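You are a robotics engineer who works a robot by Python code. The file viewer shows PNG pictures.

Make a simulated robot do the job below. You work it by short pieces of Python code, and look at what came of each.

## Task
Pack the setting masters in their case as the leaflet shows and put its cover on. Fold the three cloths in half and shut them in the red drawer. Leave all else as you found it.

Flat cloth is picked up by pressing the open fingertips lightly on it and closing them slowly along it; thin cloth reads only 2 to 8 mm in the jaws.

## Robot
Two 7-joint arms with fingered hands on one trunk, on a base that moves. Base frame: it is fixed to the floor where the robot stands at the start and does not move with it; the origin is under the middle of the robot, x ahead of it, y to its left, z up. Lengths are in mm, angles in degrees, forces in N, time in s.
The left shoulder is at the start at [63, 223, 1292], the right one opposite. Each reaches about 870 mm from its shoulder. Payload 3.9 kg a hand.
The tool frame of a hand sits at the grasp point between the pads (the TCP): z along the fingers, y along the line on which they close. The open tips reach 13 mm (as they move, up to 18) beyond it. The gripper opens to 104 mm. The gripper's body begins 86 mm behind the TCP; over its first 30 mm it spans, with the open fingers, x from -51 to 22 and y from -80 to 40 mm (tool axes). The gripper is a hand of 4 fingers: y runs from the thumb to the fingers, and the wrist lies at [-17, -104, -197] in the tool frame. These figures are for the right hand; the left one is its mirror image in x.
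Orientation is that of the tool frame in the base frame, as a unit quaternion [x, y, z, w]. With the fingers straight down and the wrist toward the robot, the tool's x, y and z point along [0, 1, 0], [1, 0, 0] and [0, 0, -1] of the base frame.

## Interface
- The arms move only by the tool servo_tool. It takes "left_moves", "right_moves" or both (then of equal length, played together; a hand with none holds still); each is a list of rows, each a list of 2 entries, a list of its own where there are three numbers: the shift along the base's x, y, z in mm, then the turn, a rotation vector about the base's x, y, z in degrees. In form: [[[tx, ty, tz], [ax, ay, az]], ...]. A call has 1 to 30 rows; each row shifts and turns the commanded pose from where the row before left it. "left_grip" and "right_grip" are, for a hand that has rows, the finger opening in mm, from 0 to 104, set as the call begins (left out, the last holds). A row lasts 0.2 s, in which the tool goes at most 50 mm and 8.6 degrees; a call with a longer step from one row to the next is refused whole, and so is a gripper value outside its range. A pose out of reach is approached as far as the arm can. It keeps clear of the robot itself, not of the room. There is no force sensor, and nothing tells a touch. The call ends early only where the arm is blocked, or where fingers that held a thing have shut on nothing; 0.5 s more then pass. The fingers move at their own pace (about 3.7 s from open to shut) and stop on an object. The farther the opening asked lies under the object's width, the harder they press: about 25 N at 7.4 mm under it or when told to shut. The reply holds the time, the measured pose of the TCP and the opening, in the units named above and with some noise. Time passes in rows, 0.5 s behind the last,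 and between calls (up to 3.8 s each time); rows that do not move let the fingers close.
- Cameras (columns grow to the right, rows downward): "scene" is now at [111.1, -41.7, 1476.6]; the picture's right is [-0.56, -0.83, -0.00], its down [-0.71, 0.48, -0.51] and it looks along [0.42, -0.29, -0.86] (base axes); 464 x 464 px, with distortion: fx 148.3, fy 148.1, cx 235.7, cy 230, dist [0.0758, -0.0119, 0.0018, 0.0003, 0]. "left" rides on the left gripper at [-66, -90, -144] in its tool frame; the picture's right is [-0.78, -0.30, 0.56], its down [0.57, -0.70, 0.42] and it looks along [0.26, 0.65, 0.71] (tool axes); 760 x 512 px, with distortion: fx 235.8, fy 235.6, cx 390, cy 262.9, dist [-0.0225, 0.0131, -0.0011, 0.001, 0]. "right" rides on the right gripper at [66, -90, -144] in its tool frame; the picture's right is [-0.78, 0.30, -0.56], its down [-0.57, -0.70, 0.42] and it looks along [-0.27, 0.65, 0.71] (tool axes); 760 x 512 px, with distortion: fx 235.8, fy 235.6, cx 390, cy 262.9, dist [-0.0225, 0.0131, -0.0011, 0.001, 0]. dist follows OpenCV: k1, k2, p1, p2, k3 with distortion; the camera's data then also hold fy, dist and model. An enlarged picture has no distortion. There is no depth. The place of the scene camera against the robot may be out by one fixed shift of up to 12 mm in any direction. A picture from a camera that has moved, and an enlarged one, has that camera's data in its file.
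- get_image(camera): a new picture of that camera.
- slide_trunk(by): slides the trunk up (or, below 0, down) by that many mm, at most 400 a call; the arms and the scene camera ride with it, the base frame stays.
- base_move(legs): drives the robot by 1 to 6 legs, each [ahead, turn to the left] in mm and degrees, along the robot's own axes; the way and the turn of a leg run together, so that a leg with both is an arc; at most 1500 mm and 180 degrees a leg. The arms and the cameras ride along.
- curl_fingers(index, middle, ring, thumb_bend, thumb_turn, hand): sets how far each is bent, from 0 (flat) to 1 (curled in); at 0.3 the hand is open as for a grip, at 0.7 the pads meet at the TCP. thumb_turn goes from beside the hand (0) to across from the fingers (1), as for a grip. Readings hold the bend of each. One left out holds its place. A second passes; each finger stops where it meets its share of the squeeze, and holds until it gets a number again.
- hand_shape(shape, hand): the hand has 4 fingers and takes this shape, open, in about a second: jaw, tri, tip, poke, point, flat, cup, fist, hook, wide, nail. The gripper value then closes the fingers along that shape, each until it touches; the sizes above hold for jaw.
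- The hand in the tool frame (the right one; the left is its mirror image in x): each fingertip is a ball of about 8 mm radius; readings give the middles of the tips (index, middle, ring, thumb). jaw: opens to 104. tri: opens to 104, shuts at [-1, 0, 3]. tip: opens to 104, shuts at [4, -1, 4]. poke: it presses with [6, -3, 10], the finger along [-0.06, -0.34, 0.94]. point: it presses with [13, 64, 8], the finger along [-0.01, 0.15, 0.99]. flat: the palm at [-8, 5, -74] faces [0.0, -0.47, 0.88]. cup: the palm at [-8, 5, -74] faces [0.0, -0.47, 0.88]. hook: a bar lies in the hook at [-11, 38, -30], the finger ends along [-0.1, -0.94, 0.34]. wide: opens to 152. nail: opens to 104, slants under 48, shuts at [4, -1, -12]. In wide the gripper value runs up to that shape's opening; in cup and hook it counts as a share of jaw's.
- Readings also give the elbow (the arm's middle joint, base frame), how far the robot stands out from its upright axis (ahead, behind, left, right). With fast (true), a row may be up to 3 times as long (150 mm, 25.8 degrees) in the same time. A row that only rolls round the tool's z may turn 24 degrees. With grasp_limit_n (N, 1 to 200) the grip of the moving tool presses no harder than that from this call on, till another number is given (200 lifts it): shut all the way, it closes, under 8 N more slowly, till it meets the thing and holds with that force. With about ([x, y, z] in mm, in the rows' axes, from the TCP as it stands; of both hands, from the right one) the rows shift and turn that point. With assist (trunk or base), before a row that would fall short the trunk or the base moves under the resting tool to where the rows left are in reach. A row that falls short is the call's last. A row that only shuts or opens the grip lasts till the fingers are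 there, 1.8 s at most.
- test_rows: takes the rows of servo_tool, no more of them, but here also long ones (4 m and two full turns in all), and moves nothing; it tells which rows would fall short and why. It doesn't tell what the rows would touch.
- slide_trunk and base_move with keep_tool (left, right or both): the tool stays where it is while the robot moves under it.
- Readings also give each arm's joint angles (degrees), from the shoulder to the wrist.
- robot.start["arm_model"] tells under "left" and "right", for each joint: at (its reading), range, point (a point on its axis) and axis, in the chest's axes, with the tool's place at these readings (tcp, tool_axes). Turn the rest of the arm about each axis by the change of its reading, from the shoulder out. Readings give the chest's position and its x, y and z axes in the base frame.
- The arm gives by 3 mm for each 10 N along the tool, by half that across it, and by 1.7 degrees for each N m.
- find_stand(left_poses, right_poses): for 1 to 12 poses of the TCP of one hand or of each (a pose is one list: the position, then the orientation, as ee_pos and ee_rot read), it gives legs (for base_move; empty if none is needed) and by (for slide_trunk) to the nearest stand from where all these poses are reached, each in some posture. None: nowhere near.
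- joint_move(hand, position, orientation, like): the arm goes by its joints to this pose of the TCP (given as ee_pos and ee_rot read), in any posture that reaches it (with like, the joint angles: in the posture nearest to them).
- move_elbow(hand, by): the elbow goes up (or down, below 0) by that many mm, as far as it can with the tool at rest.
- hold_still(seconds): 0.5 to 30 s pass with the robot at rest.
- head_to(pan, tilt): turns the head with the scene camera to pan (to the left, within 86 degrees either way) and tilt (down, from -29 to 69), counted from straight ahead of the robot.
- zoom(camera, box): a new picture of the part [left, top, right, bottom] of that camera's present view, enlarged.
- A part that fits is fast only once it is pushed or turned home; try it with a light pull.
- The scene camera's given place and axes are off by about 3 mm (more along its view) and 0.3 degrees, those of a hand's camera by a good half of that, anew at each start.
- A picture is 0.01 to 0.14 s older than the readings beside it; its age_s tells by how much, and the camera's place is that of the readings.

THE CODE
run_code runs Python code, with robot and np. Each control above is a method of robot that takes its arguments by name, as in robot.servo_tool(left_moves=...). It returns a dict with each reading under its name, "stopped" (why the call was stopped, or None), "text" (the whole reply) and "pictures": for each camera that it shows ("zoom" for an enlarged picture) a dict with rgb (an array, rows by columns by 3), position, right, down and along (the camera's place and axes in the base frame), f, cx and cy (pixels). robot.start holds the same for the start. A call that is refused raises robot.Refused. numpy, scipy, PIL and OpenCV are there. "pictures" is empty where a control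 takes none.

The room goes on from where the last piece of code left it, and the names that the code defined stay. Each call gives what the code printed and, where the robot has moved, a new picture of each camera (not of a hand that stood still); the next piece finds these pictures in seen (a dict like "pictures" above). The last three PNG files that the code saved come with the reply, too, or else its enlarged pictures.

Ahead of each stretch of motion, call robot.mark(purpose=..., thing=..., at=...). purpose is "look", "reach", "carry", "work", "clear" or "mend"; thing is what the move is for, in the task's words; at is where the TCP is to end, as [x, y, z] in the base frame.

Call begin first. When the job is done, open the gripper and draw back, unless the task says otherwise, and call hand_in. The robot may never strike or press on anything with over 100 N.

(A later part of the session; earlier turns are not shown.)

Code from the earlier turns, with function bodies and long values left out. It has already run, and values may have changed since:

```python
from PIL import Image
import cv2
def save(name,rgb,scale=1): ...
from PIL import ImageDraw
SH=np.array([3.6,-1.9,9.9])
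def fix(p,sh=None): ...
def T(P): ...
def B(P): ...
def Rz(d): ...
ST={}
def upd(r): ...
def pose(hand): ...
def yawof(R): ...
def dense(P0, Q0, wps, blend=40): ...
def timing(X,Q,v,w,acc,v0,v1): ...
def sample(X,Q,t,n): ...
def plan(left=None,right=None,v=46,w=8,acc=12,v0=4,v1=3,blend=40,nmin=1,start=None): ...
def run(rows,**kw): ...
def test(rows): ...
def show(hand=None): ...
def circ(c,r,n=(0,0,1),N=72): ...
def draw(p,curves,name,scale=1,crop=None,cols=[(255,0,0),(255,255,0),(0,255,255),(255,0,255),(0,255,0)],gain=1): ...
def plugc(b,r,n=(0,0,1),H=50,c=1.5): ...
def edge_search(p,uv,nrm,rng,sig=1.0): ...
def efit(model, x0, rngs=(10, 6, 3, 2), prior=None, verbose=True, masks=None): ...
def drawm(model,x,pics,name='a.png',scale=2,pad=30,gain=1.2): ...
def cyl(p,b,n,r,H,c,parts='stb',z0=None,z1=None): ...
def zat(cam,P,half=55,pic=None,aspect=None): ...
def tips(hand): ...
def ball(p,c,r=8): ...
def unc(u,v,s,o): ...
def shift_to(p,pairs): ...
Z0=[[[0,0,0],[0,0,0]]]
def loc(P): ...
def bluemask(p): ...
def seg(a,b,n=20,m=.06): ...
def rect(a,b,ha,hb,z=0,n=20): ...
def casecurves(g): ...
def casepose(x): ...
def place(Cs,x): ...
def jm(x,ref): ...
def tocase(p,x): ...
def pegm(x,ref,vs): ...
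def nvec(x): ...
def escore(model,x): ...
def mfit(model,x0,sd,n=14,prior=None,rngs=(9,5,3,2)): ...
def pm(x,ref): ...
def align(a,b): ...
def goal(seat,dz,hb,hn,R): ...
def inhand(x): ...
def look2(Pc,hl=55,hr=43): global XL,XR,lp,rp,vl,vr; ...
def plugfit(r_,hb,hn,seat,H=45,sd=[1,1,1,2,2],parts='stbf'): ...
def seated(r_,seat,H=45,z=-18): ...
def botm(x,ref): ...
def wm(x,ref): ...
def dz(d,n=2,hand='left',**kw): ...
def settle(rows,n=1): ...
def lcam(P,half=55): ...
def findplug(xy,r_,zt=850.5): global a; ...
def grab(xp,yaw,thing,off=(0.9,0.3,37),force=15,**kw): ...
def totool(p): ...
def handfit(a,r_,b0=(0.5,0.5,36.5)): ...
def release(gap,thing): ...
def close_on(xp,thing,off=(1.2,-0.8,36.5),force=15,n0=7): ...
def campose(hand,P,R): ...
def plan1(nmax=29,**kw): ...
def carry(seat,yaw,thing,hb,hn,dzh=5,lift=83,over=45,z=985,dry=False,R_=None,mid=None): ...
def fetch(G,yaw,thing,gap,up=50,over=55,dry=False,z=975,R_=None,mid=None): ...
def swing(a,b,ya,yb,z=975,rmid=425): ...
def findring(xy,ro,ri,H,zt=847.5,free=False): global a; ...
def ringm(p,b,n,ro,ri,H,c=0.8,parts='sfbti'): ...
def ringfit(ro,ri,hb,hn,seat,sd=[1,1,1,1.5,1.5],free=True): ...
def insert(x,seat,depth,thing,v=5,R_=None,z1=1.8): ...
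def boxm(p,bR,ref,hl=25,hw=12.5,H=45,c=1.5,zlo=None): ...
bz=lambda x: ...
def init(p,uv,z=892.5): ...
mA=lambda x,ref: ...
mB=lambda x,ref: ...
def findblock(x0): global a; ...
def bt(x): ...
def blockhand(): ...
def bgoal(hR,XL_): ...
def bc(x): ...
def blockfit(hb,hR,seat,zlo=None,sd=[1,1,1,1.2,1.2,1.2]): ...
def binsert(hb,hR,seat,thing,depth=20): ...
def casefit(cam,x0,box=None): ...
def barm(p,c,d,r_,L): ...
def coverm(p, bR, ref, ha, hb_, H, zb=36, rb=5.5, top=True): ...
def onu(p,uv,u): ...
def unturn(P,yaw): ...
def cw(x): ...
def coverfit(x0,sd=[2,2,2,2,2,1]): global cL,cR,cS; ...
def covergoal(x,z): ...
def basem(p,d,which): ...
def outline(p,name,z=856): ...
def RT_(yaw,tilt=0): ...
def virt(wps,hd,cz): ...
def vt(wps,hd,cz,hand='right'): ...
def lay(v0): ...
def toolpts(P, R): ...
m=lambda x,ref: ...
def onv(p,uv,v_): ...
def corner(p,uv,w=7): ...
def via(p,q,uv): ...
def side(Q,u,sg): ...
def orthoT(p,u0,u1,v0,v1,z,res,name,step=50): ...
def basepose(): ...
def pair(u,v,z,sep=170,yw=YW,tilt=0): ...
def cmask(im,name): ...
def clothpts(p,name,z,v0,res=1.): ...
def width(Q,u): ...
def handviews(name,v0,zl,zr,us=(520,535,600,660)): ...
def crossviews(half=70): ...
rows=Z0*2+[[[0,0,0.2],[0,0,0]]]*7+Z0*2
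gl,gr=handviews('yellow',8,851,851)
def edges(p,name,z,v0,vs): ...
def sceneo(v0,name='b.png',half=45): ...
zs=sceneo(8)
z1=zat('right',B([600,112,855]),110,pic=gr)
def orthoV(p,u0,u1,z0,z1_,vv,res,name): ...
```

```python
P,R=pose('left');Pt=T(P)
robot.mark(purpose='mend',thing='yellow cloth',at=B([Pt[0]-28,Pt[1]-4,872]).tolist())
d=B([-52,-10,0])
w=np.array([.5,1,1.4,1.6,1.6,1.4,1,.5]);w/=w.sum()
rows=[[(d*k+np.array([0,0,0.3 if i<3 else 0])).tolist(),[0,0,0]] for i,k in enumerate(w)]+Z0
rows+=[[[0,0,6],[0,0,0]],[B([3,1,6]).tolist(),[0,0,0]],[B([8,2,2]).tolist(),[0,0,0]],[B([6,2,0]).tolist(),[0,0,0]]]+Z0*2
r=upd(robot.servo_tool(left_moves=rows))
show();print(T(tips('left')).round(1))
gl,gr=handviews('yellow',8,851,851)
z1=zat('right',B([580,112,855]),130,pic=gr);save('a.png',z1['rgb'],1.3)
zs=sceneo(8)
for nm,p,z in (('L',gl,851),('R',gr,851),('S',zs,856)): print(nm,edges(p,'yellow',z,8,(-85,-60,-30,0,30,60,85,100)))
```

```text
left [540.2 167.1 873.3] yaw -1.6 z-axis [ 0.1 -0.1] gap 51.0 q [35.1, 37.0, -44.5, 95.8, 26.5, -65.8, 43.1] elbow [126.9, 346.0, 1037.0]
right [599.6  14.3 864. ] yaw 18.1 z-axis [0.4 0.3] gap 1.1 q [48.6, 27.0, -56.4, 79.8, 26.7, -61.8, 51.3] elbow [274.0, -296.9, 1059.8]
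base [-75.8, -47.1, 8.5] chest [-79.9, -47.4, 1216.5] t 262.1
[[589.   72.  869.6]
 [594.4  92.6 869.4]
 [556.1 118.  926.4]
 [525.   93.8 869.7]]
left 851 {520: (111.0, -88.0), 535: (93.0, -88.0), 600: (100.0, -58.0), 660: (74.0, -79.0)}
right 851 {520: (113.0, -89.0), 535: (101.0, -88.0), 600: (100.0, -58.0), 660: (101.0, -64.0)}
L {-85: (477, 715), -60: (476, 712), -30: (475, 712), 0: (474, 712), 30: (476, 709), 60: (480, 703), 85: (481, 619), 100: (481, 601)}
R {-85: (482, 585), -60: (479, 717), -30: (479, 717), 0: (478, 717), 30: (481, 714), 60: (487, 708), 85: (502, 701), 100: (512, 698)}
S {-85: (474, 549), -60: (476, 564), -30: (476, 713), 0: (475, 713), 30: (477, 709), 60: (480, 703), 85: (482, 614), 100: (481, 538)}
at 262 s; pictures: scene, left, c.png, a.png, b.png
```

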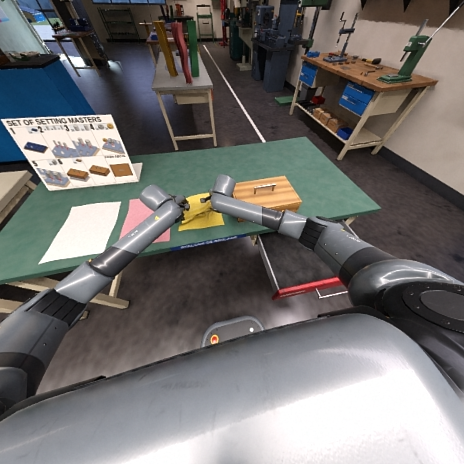

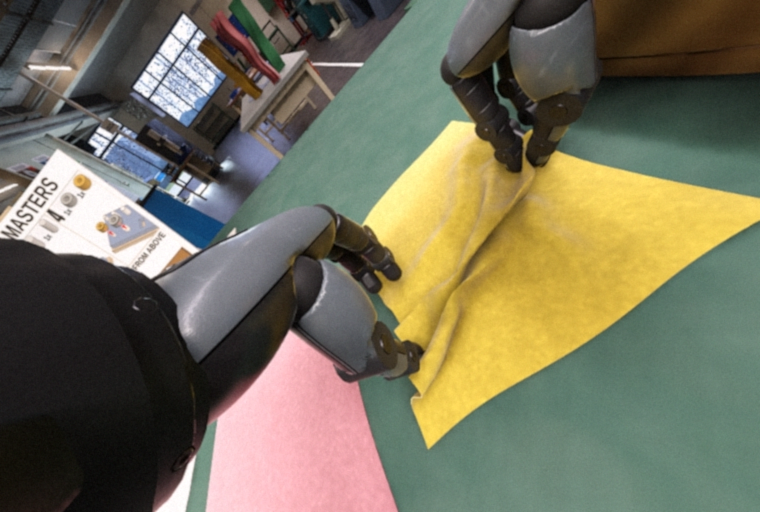

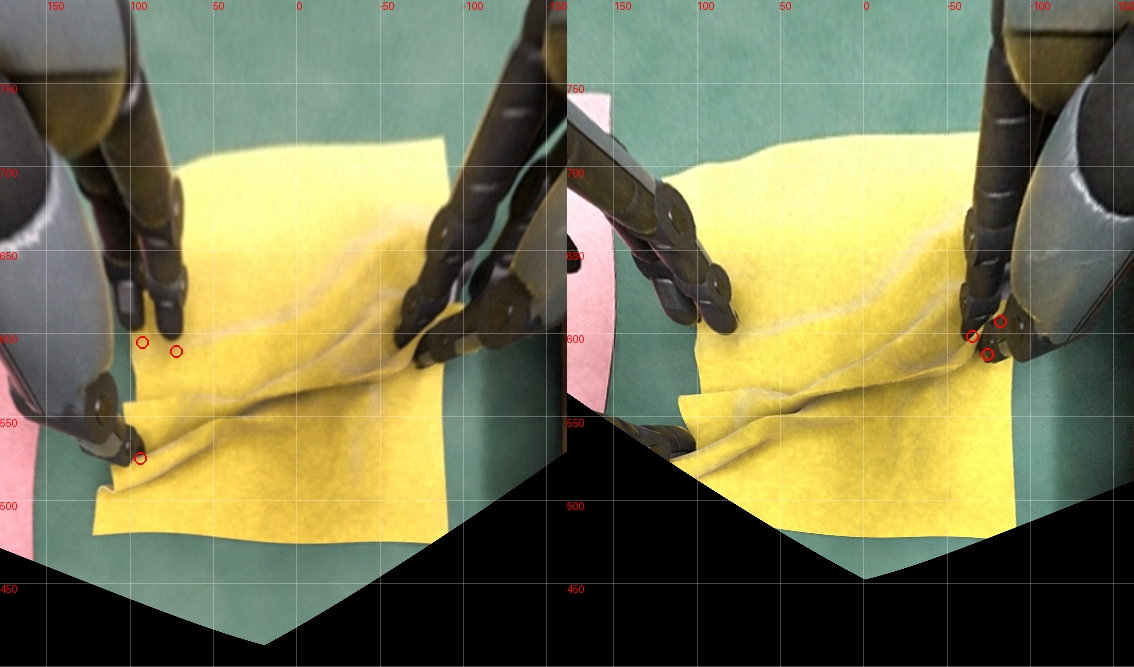

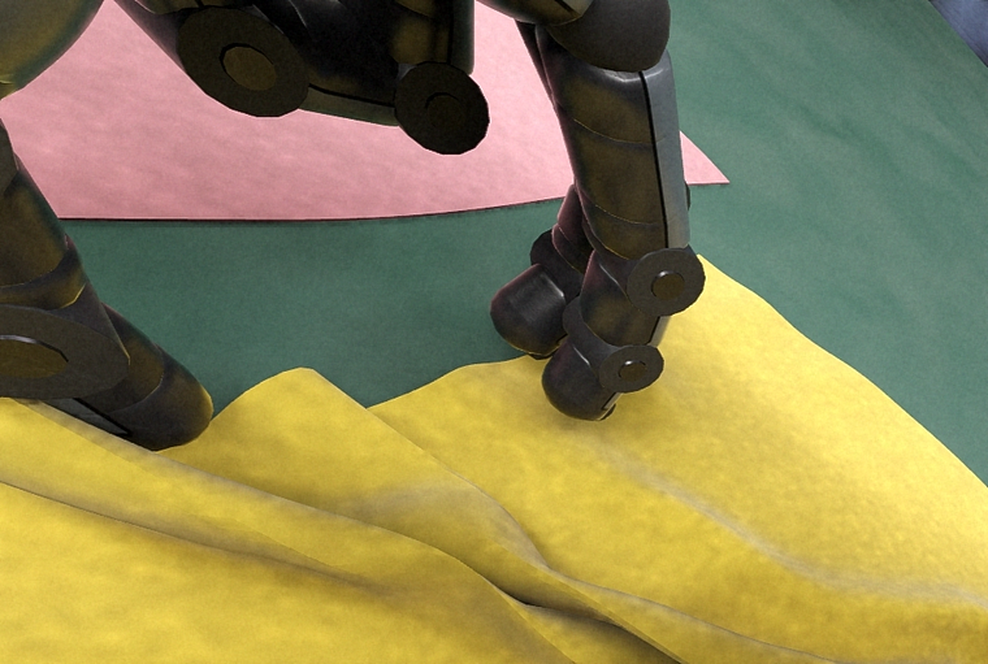

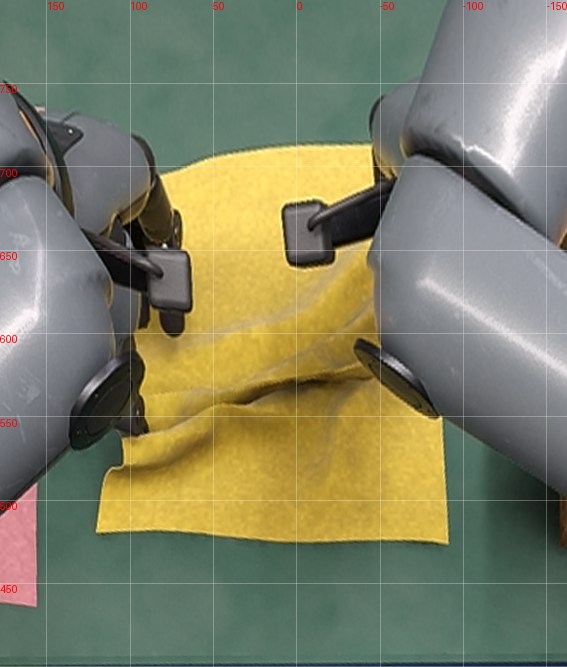

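```python
orthoV(z1,480,720,830,890,101,0.18,'b.png')
z2=zat('left',B([545,100,855]),60,pic=gl);save('a.png',z2['rgb'],1.4)
z3=zat('scene',B([545,90,855]),22);save('c.png',z3['rgb'],1.5)
```

```text
at 262 s; pictures: b.png, a.png, c.png
```

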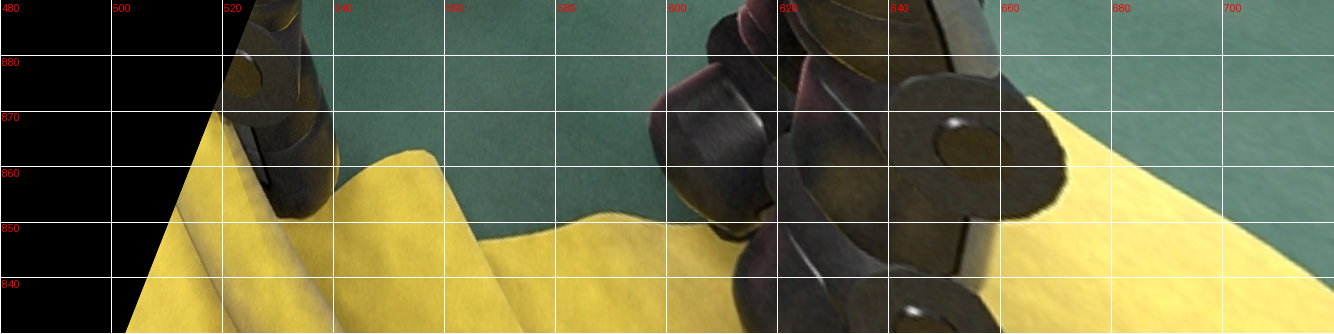

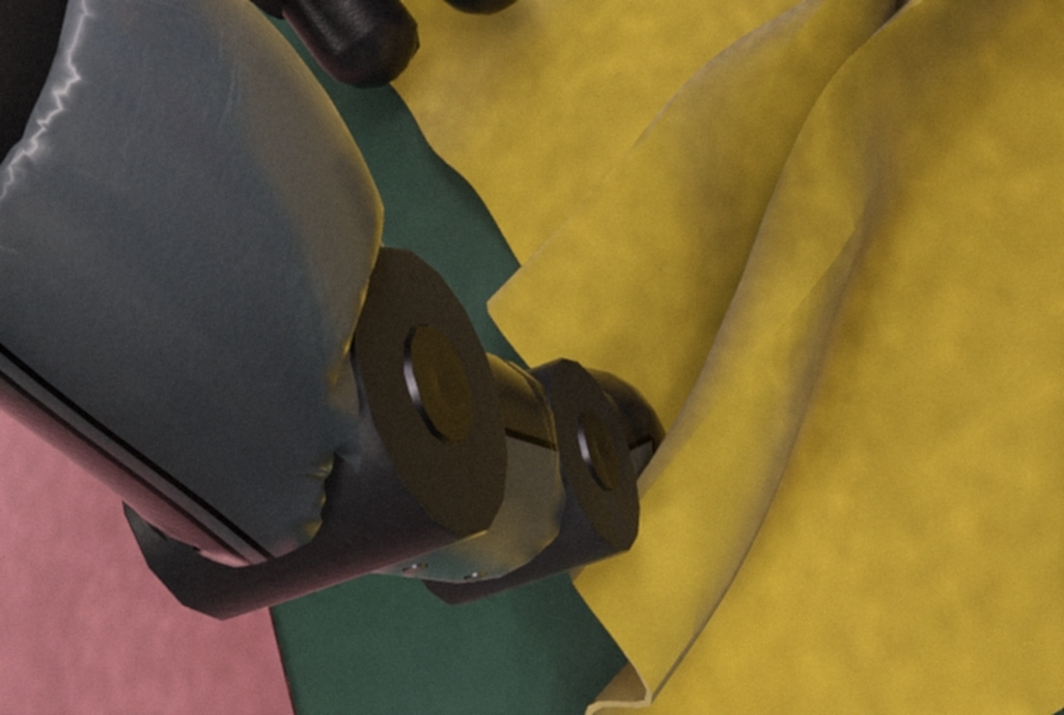

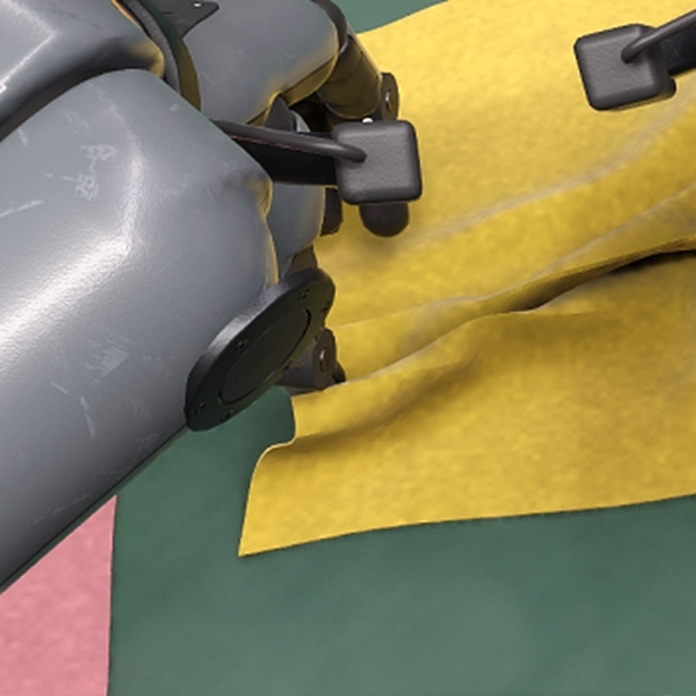

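```python
tgt=B([557.5,80,858])
robot.mark(purpose='mend',thing='yellow cloth',at=B([581,85,861]).tolist())
P,R=pose('left');d=tgt-P
rows=[[[d[0]*.5,d[1]*.5,0],[0,0,0]],[[d[0]*.5,d[1]*.5,-3],[0,0,0]],[[0,0,-6],[0,0,0]],[[0,0,-4],[0,0,0]],[[0,0,d[2]+13],[0,0,0]]]+Z0
r=upd(robot.servo_tool(left_moves=rows,left_grip=39))
show();print(T(tips('left')).round(1))
a=zat('right',pose('left')[0],80);save('a.png',a['rgb'])
st=B([24,4,-1.2])/8
rows=[[st.tolist(),[0,0,0]]]*8+Z0*3
r=upd(robot.servo_tool(left_moves=rows,left_grip=0,grasp_limit_n=22))
show();print(T(tips('left')).round(1))
gl,gr=handviews('yellow',8,851,851)
a=zat('right',pose('left')[0],110,pic=gr);save('b.png',a['rgb'])
for nm,p,z in (('L',gl,851),('R',gr,851)): print(nm,edges(p,'yellow',z,8,(-85,-60,-30,0,30,60,85,100)))
```

```text
left [541.6 159.4 861.8] yaw -1.6 z-axis [ 0.3 -0.2] gap 38.1 q [34.9, 35.5, -45.5, 94.1, 24.8, -64.5, 43.7] elbow [128.0, 339.9, 1031.9]
right [599.5  14.2 864. ] yaw 18.1 z-axis [0.4 0.3] gap 1.1 q [48.6, 27.0, -56.4, 79.7, 26.7, -61.7, 51.3] elbow [274.0, -296.9, 1059.8]
base [-75.7, -47.1, 8.5] chest [-80.4, -47.6, 1216.6] t 263.9
[[584.1  66.5 858.4]
 [587.4  85.5 857.8]
 [556.2 110.3 914.9]
 [533.4  83.5 859.3]]
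left [563.  166.9 860.1] yaw -1.6 z-axis [ 0.2 -0.1] gap 0.0 q [37.8, 33.9, -45.5, 88.3, 26.9, -62.5, 41.3] elbow [141.9, 332.1, 1038.1]
right [599.3  14.1 864. ] yaw 18.0 z-axis [0.4 0.3] gap 1.1 q [48.6, 27.0, -56.4, 79.7, 26.7, -61.7, 51.3] elbow [274.0, -296.9, 1059.8]
base [-75.7, -47.1, 8.5] chest [-80.7, -47.6, 1216.5] t 266.6
[[576.1  78.3 859.7]
 [576.2  96.1 860.8]
 [579.4 114.8 920.3]
 [569.7  87.  858.8]]
left 851 {520: (117.0, -88.0), 535: (122.0, -87.0), 600: (72.0, -57.0), 660: (79.0, -82.0)}
right 851 {520: (113.0, -89.0), 535: (130.0, -88.0), 600: (78.0, -58.0), 660: (110.0, -60.0)}
L {-85: (502, 716), -60: (486, 714), -30: (475, 712), 0: (475, 712), 30: (476, 709), 60: (480, 703), 85: (481, 567), 100: (481, 564)}
R {-85: (481, 584), -60: (479, 719), -30: (479, 718), 0: (478, 718), 30: (481, 714), 60: (487, 708), 85: (502, 701), 100: (512, 698)}
at 267 s; pictures: scene, left, a.png, c.png, b.png
```

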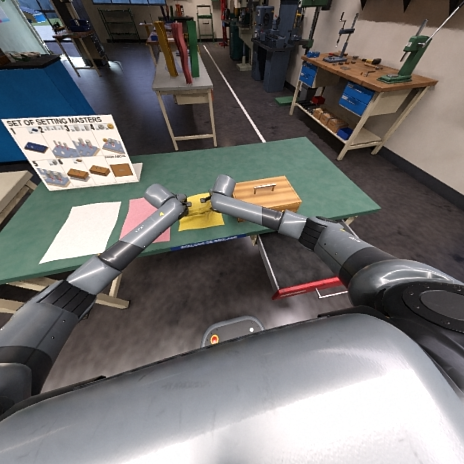

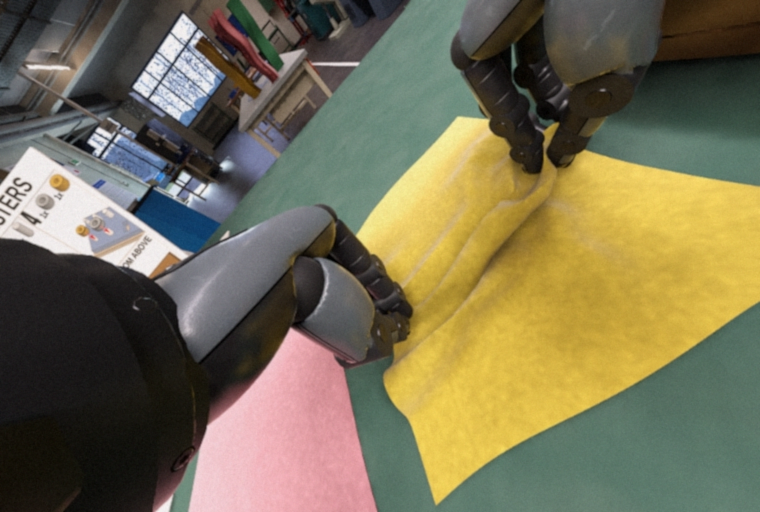

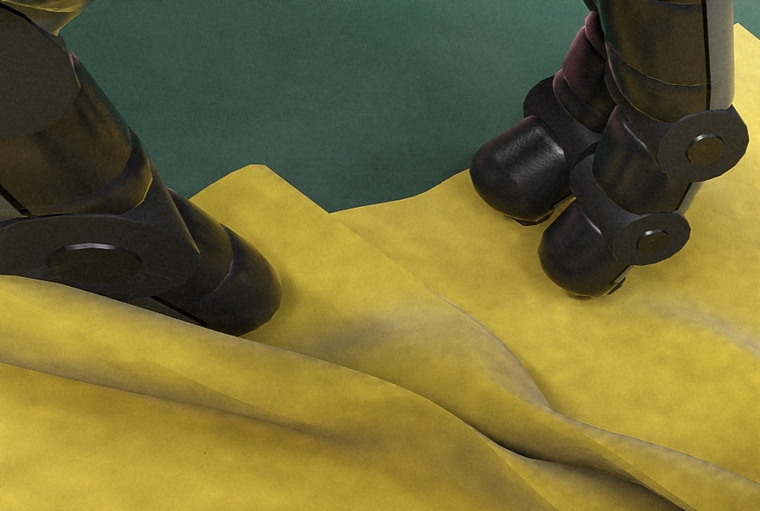

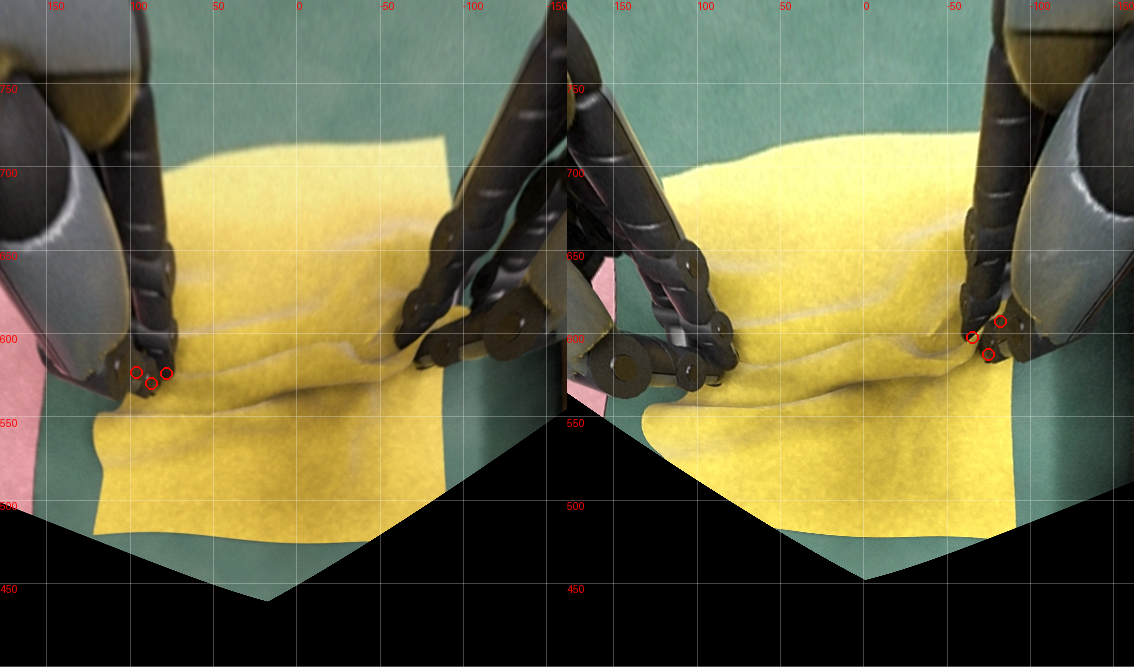

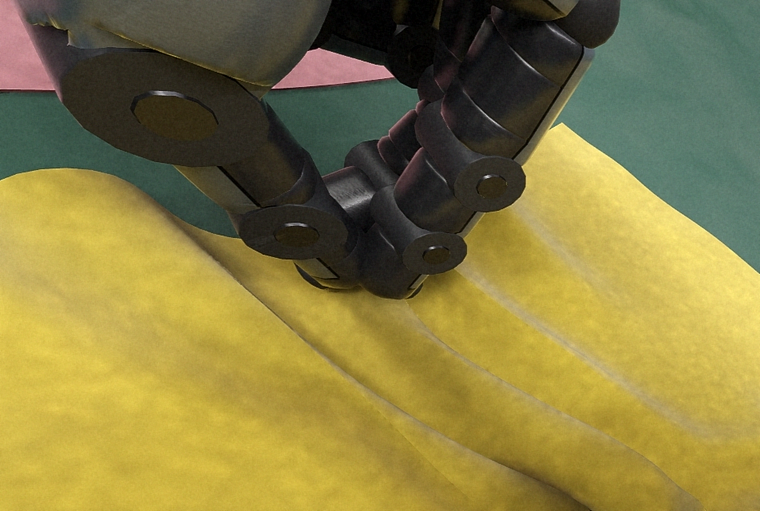

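```python
robot.mark(purpose='mend',thing='yellow cloth',at=B([572,88,884]).tolist())
rows=[[[0,0,6],[0,0,0]],[[0,0,9],[0,0,0]],[B([-2,1,8]).tolist(),[0,0,0]],[B([-4,2,4]).tolist(),[0,0,0]]]+Z0
r=upd(robot.servo_tool(left_moves=rows))
show();print(T(tips('left')).round(1))
gl,gr=handviews('yellow',8,851,851)
a=zat('right',B([575,95,862]),110,pic=gr);save('b.png',a['rgb'])
zs=sceneo(8,'a.png')
print(ST['arm_model']['left'] if 'arm_model' in ST else '')
```

```text
left [557.4 169.  884.1] yaw -1.7 z-axis [ 0.1 -0.1] gap 0.3 q [38.3, 36.4, -44.8, 92.6, 28.6, -65.6, 42.0] elbow [140.9, 341.9, 1046.0]
right [599.6  14.2 864. ] yaw 18.1 z-axis [0.4 0.4] gap 1.1 q [48.6, 27.0, -56.4, 79.7, 26.7, -61.7, 51.3] elbow [272.8, -297.1, 1059.9]
base [-75.8, -47.1, 8.5] chest [-80.0, -47.4, 1217.1] t 268.1
[[574.8  79.4 881. ]
 [574.8  98.4 884.6]
 [577.4 117.5 950. ]
 [566.5  88.5 883.7]]
left 851 {520: (119.0, -88.0), 535: (121.0, -87.0), 600: (81.0, -57.0), 660: (81.0, -81.0)}
right 851 {520: (113.0, -89.0), 535: (134.0, -88.0), 600: (94.0, -58.0), 660: (112.0, -60.0)}
{'at': [-19.58, 5.25, -68.7, 120.98, -46.32, -85.64, 53.67], 'range': [[-66.0, 170.0], [-23.0, 147.0], [-147.0, 147.0], [2.0, 144.0], [-164.0, 164.0], [-115.0, 115.0], [-172.0, 172.0]], 'point': [[69.9, 153.8, 0.0], [63.0, 222.9, 1.2], [34.6, 229.4, -80.5], [-19.6, 218.0, -277.5], [34.7, 119.0, -271.7], [194.1, -29.6, -171.8], [227.4, -29.9, -215.6]], 'axis': [[0.0, -0.9554, -0.2954], [0.9422, 0.099, -0.3201], [0.3278, -0.0746, 0.9418], [-0.8526, -0.4527, 0.2609], [-0.5176, 0.8002, -0.303], [-0.6406, -0.5972, -0.4828], [-0.6049, 0.0052, 0.7963]], 'slides': [False, False, False, False, False, False, False], 'tcp': [299.3, -47.8, -367.8], 'tool_axes': [[-0.0016, 1.0, -0.0077], [1.0, 0.0016, 0.0039], [0.0039, -0.0077,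 -1.0]]}
at 268 s; pictures: scene, left, c.png, b.png, a.png
```

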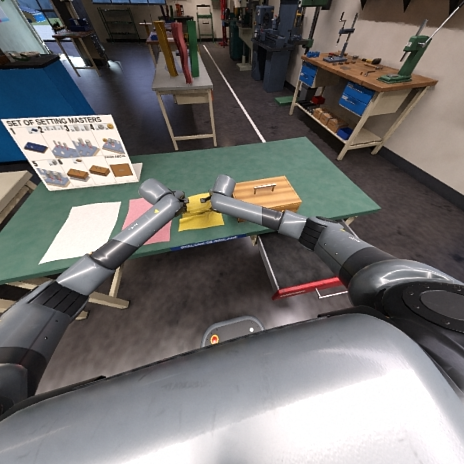

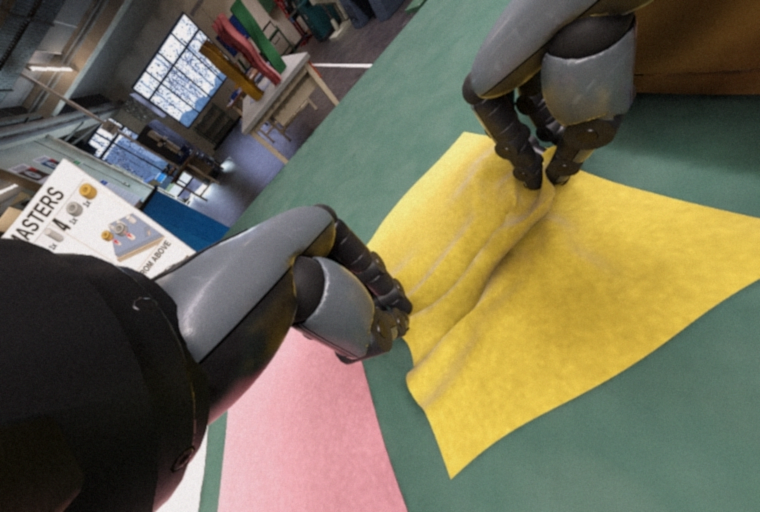

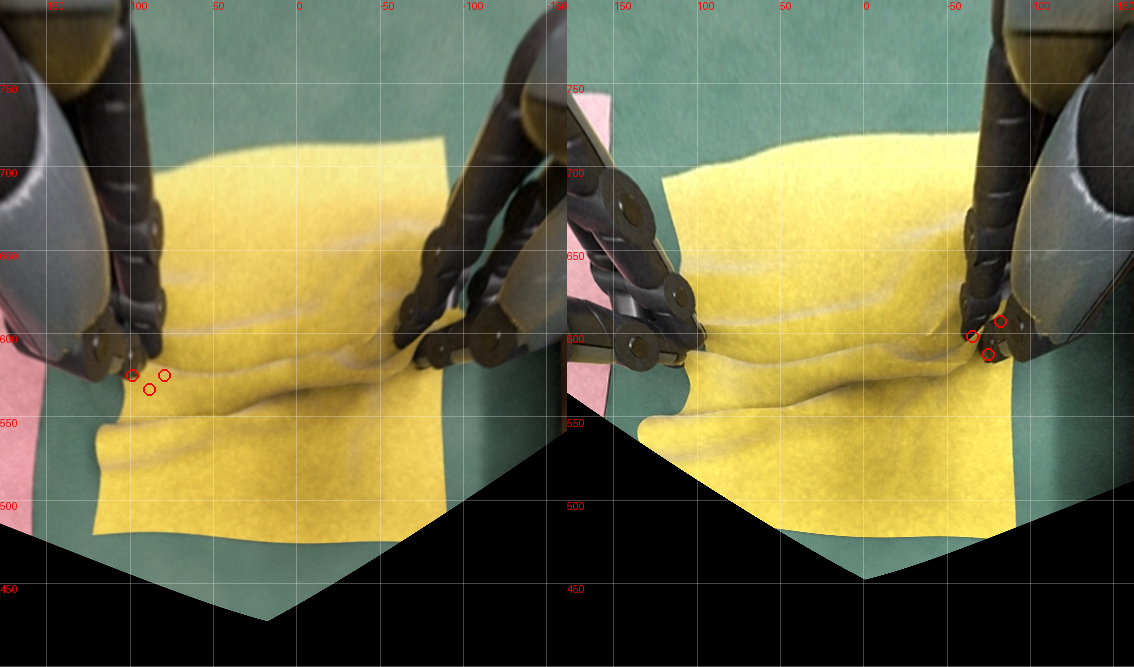

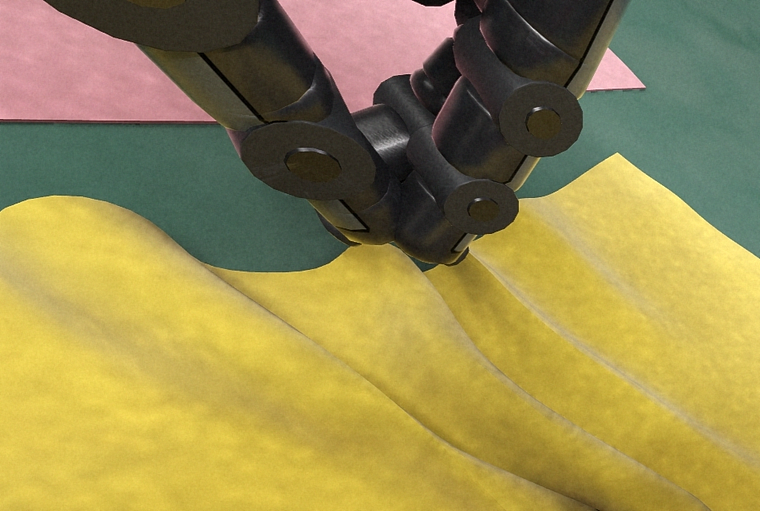

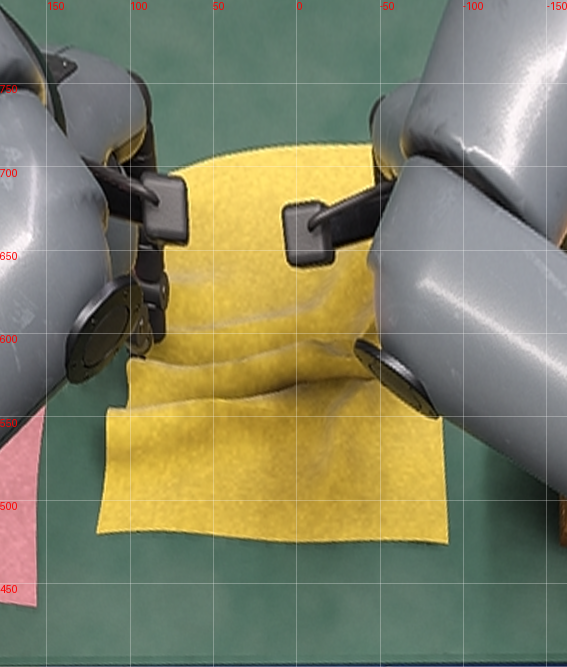

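```python
RL,RR=RT_(-10,0),RT_(10,0)
robot.mark(purpose='mend',thing='yellow cloth',at=B([527,-70,861]).tolist())
# right: unload, open, then both over to the near corners
PL,_=pose('left');PR,_=pose('right')
r0=[[[0,0,4],[0,0,0]],[[0,0,3],[0,0,0]],[[0,0,1],[0,0,0]],[[0,0,1],[0,0,0]],[[0,0,3],[0,0,0]]]
cmdR=B([595,-73,857.5])+[0,0,12]
st={'left':(PL,RL),'right':(cmdR,RR)}
rows=plan(left=[(B([570,89,900]),RL,12),(B([510,100,900]),RL,20),(B([510,100,866]),RL)],right=[(B([595,-73,902]),RR,20),(B([527,-70,902]),RR,20),(B([527,-70,869]),RR)],v=30,acc=9,v1=4,start=st)
rows={'left_moves':Z0*5+rows['left_moves'],'right_moves':r0+rows['right_moves']}
for k in rows: rows[k]+=[[[0,0,-4],[0,0,0]],[[0,0,-3],[0,0,0]],[[0,0,-1.5],[0,0,0]]]+Z0
test(rows)
r=run(rows,right_grip=28)
show();print(T(tips('left')).round(1));print(T(tips('right')).round(1))
gl,gr=handviews('yellow',8,851,851)
crossviews(110)
```

```text
16 rows: every row is in reach
left fingertips at the last pose, as now bent (base frame): [[490.0, 165.0, 855.0], [487.0, 183.0, 858.0], [487.0, 203.0, 924.0], [481.0, 173.0, 857.0]]
right fingertips at the last pose, as now bent (base frame): [[533.0, 14.0, 856.0], [544.0, -1.0, 858.0], [543.0, -22.0, 860.0], [524.0, 3.0, 858.0]]
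STOPPED: stopped in row 7 (left hand): the held thing left the tool; the commanded pose is now the measured one
left [554.9 170.1 890.4] yaw -1.6 z-axis [-0.  -0.2] gap 0.0 q [38.1, 37.0, -44.2, 94.1, 29.0, -66.6, 42.1] elbow [139.1, 345.2, 1048.1]
right [598.4  13.8 879. ] yaw 18.1 z-axis [0.2 0.1] gap 27.0 q [49.2, 27.7, -55.5, 81.8, 27.7, -64.2, 50.9] elbow [276.2, -300.0, 1064.0]
base [-75.8, -47.1, 8.5] chest [-79.0, -47.3, 1217.0] t 269.7
[[576.5  80.1 886. ]
 [577.6  99.  887.4]
 [572.3 119.  948.4]
 [567.9  89.6 888.3]]
[[614.8 -60.2 874.8]
 [618.2 -79.9 875.4]
 [621.  -99.3 878.9]
 [571.4 -77.4 876.7]]
left 851 {520: (119.0, -90.0), 535: (121.0, -91.0), 600: (82.0, -100.0), 660: (83.0, -66.0)}
right 851 {520: (122.0, -89.0), 535: (133.0, -91.0), 600: (98.0, -91.0), 660: (114.0, -53.0)}
at 270 s; pictures: scene, right, left, c.png, a.png, b.png
```

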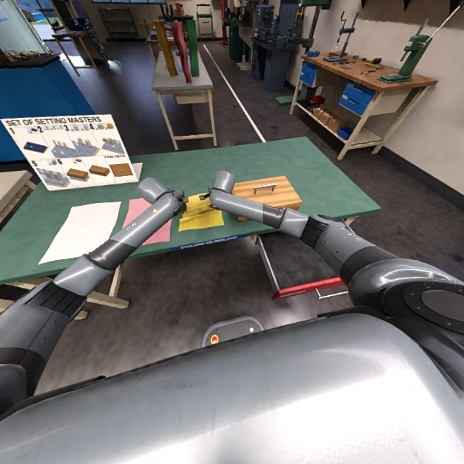

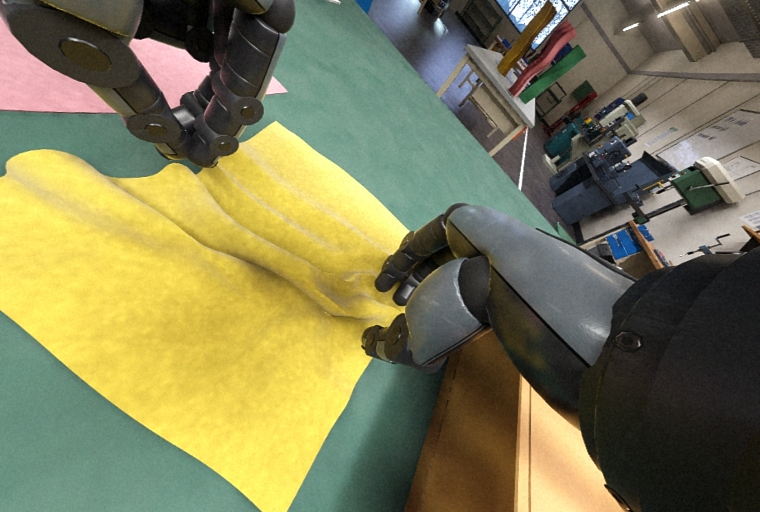

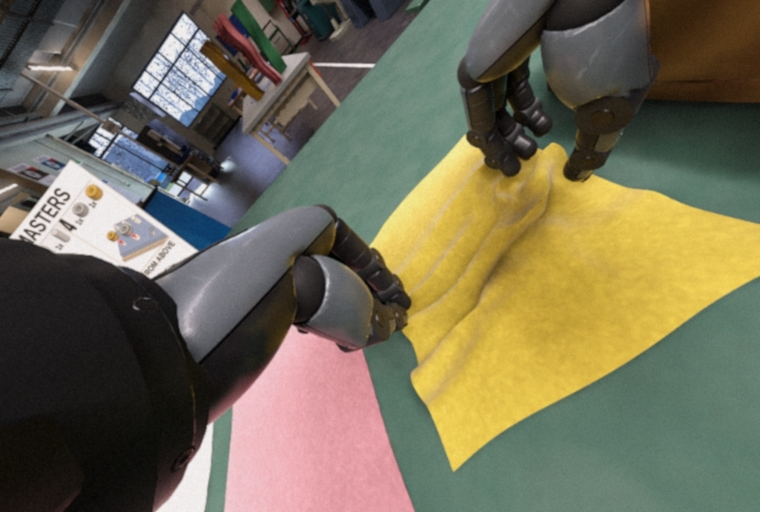

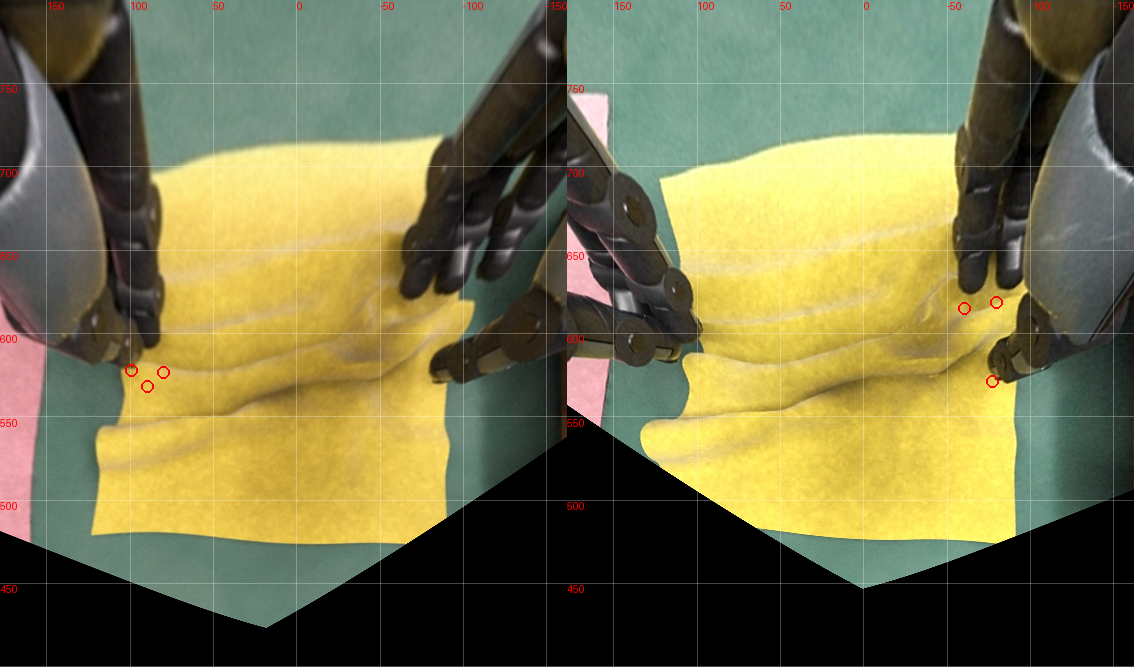

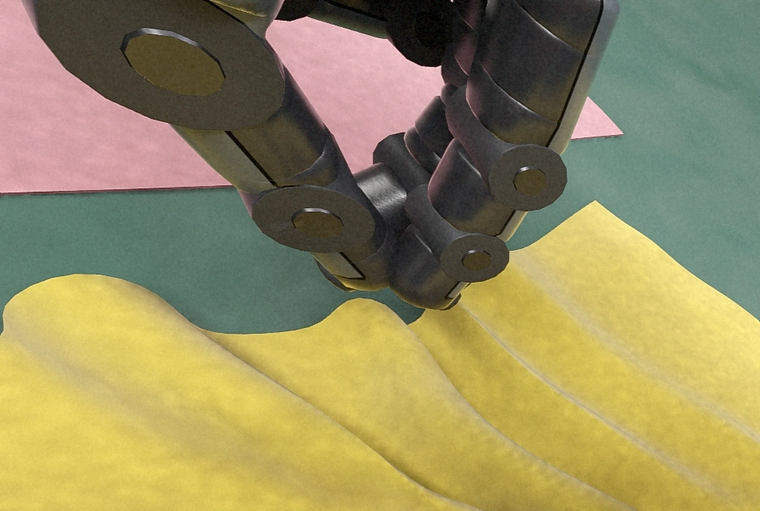

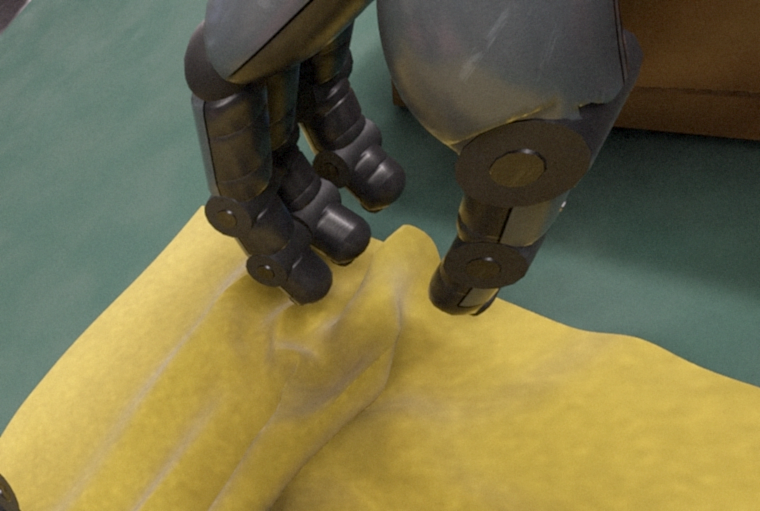

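```python
robot.mark(purpose='mend',thing='yellow cloth',at=B([527,-70,861]).tolist())
rows=plan(left=[(B([572,90,900]),RL,10),(B([508,100,900]),RL,20),(B([508,100,866]),RL)],right=[(B([594,-73,900]),RR,15),(B([527,-70,900]),RR,20),(B([527,-70,869]),RR)],v=30,acc=9,v1=4)
for k in rows: rows[k]+=[[[0,0,-4],[0,0,0]],[[0,0,-3],[0,0,0]],[[0,0,-1.0],[0,0,0]]]+Z0
r=run(rows,left_grip=14)
show();print(T(tips('left')).round(1));print(T(tips('right')).round(1))
gl,gr=handviews('yellow',8,851,851)
crossviews(110)
```

```text
left [488.8 171.8 862.1] yaw -1.6 z-axis [ 0.5 -0.2] gap 13.8 q [26.4, 41.7, -43.7, 106.8, 22.4, -66.4, 46.1] elbow [83.1, 367.9, 1026.1]
right [531.3   7.  863.5] yaw 18.1 z-axis [ 0.3 -0. ] gap 28.1 q [40.9, 32.1, -57.0, 96.6, 20.8, -68.9, 57.1] elbow [248.0, -334.1, 1041.1]
base [-75.8, -47.1, 8.5] chest [-80.2, -47.9, 1217.4] t 272.4
[[520.6  89.  859. ]
 [524.8 108.4 857.6]
 [506.3 130.6 916.5]
 [492.9 102.5 858.1]]
[[547.4 -57.3 859.3]
 [550.9 -77.1 860.9]
 [553.6 -96.4 863.5]
 [505.6 -74.  860. ]]
left 851 {520: (112.0, -89.0), 535: (84.0, -90.0), 600: (84.0, -71.0), 660: (99.0, -92.0)}
right 851 {520: (120.0, -75.0), 535: (89.0, -83.0), 600: (99.0, -51.0), 660: (111.0, -63.0)}
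at 272 s; pictures: scene, right, left, c.png, a.png, b.png
```

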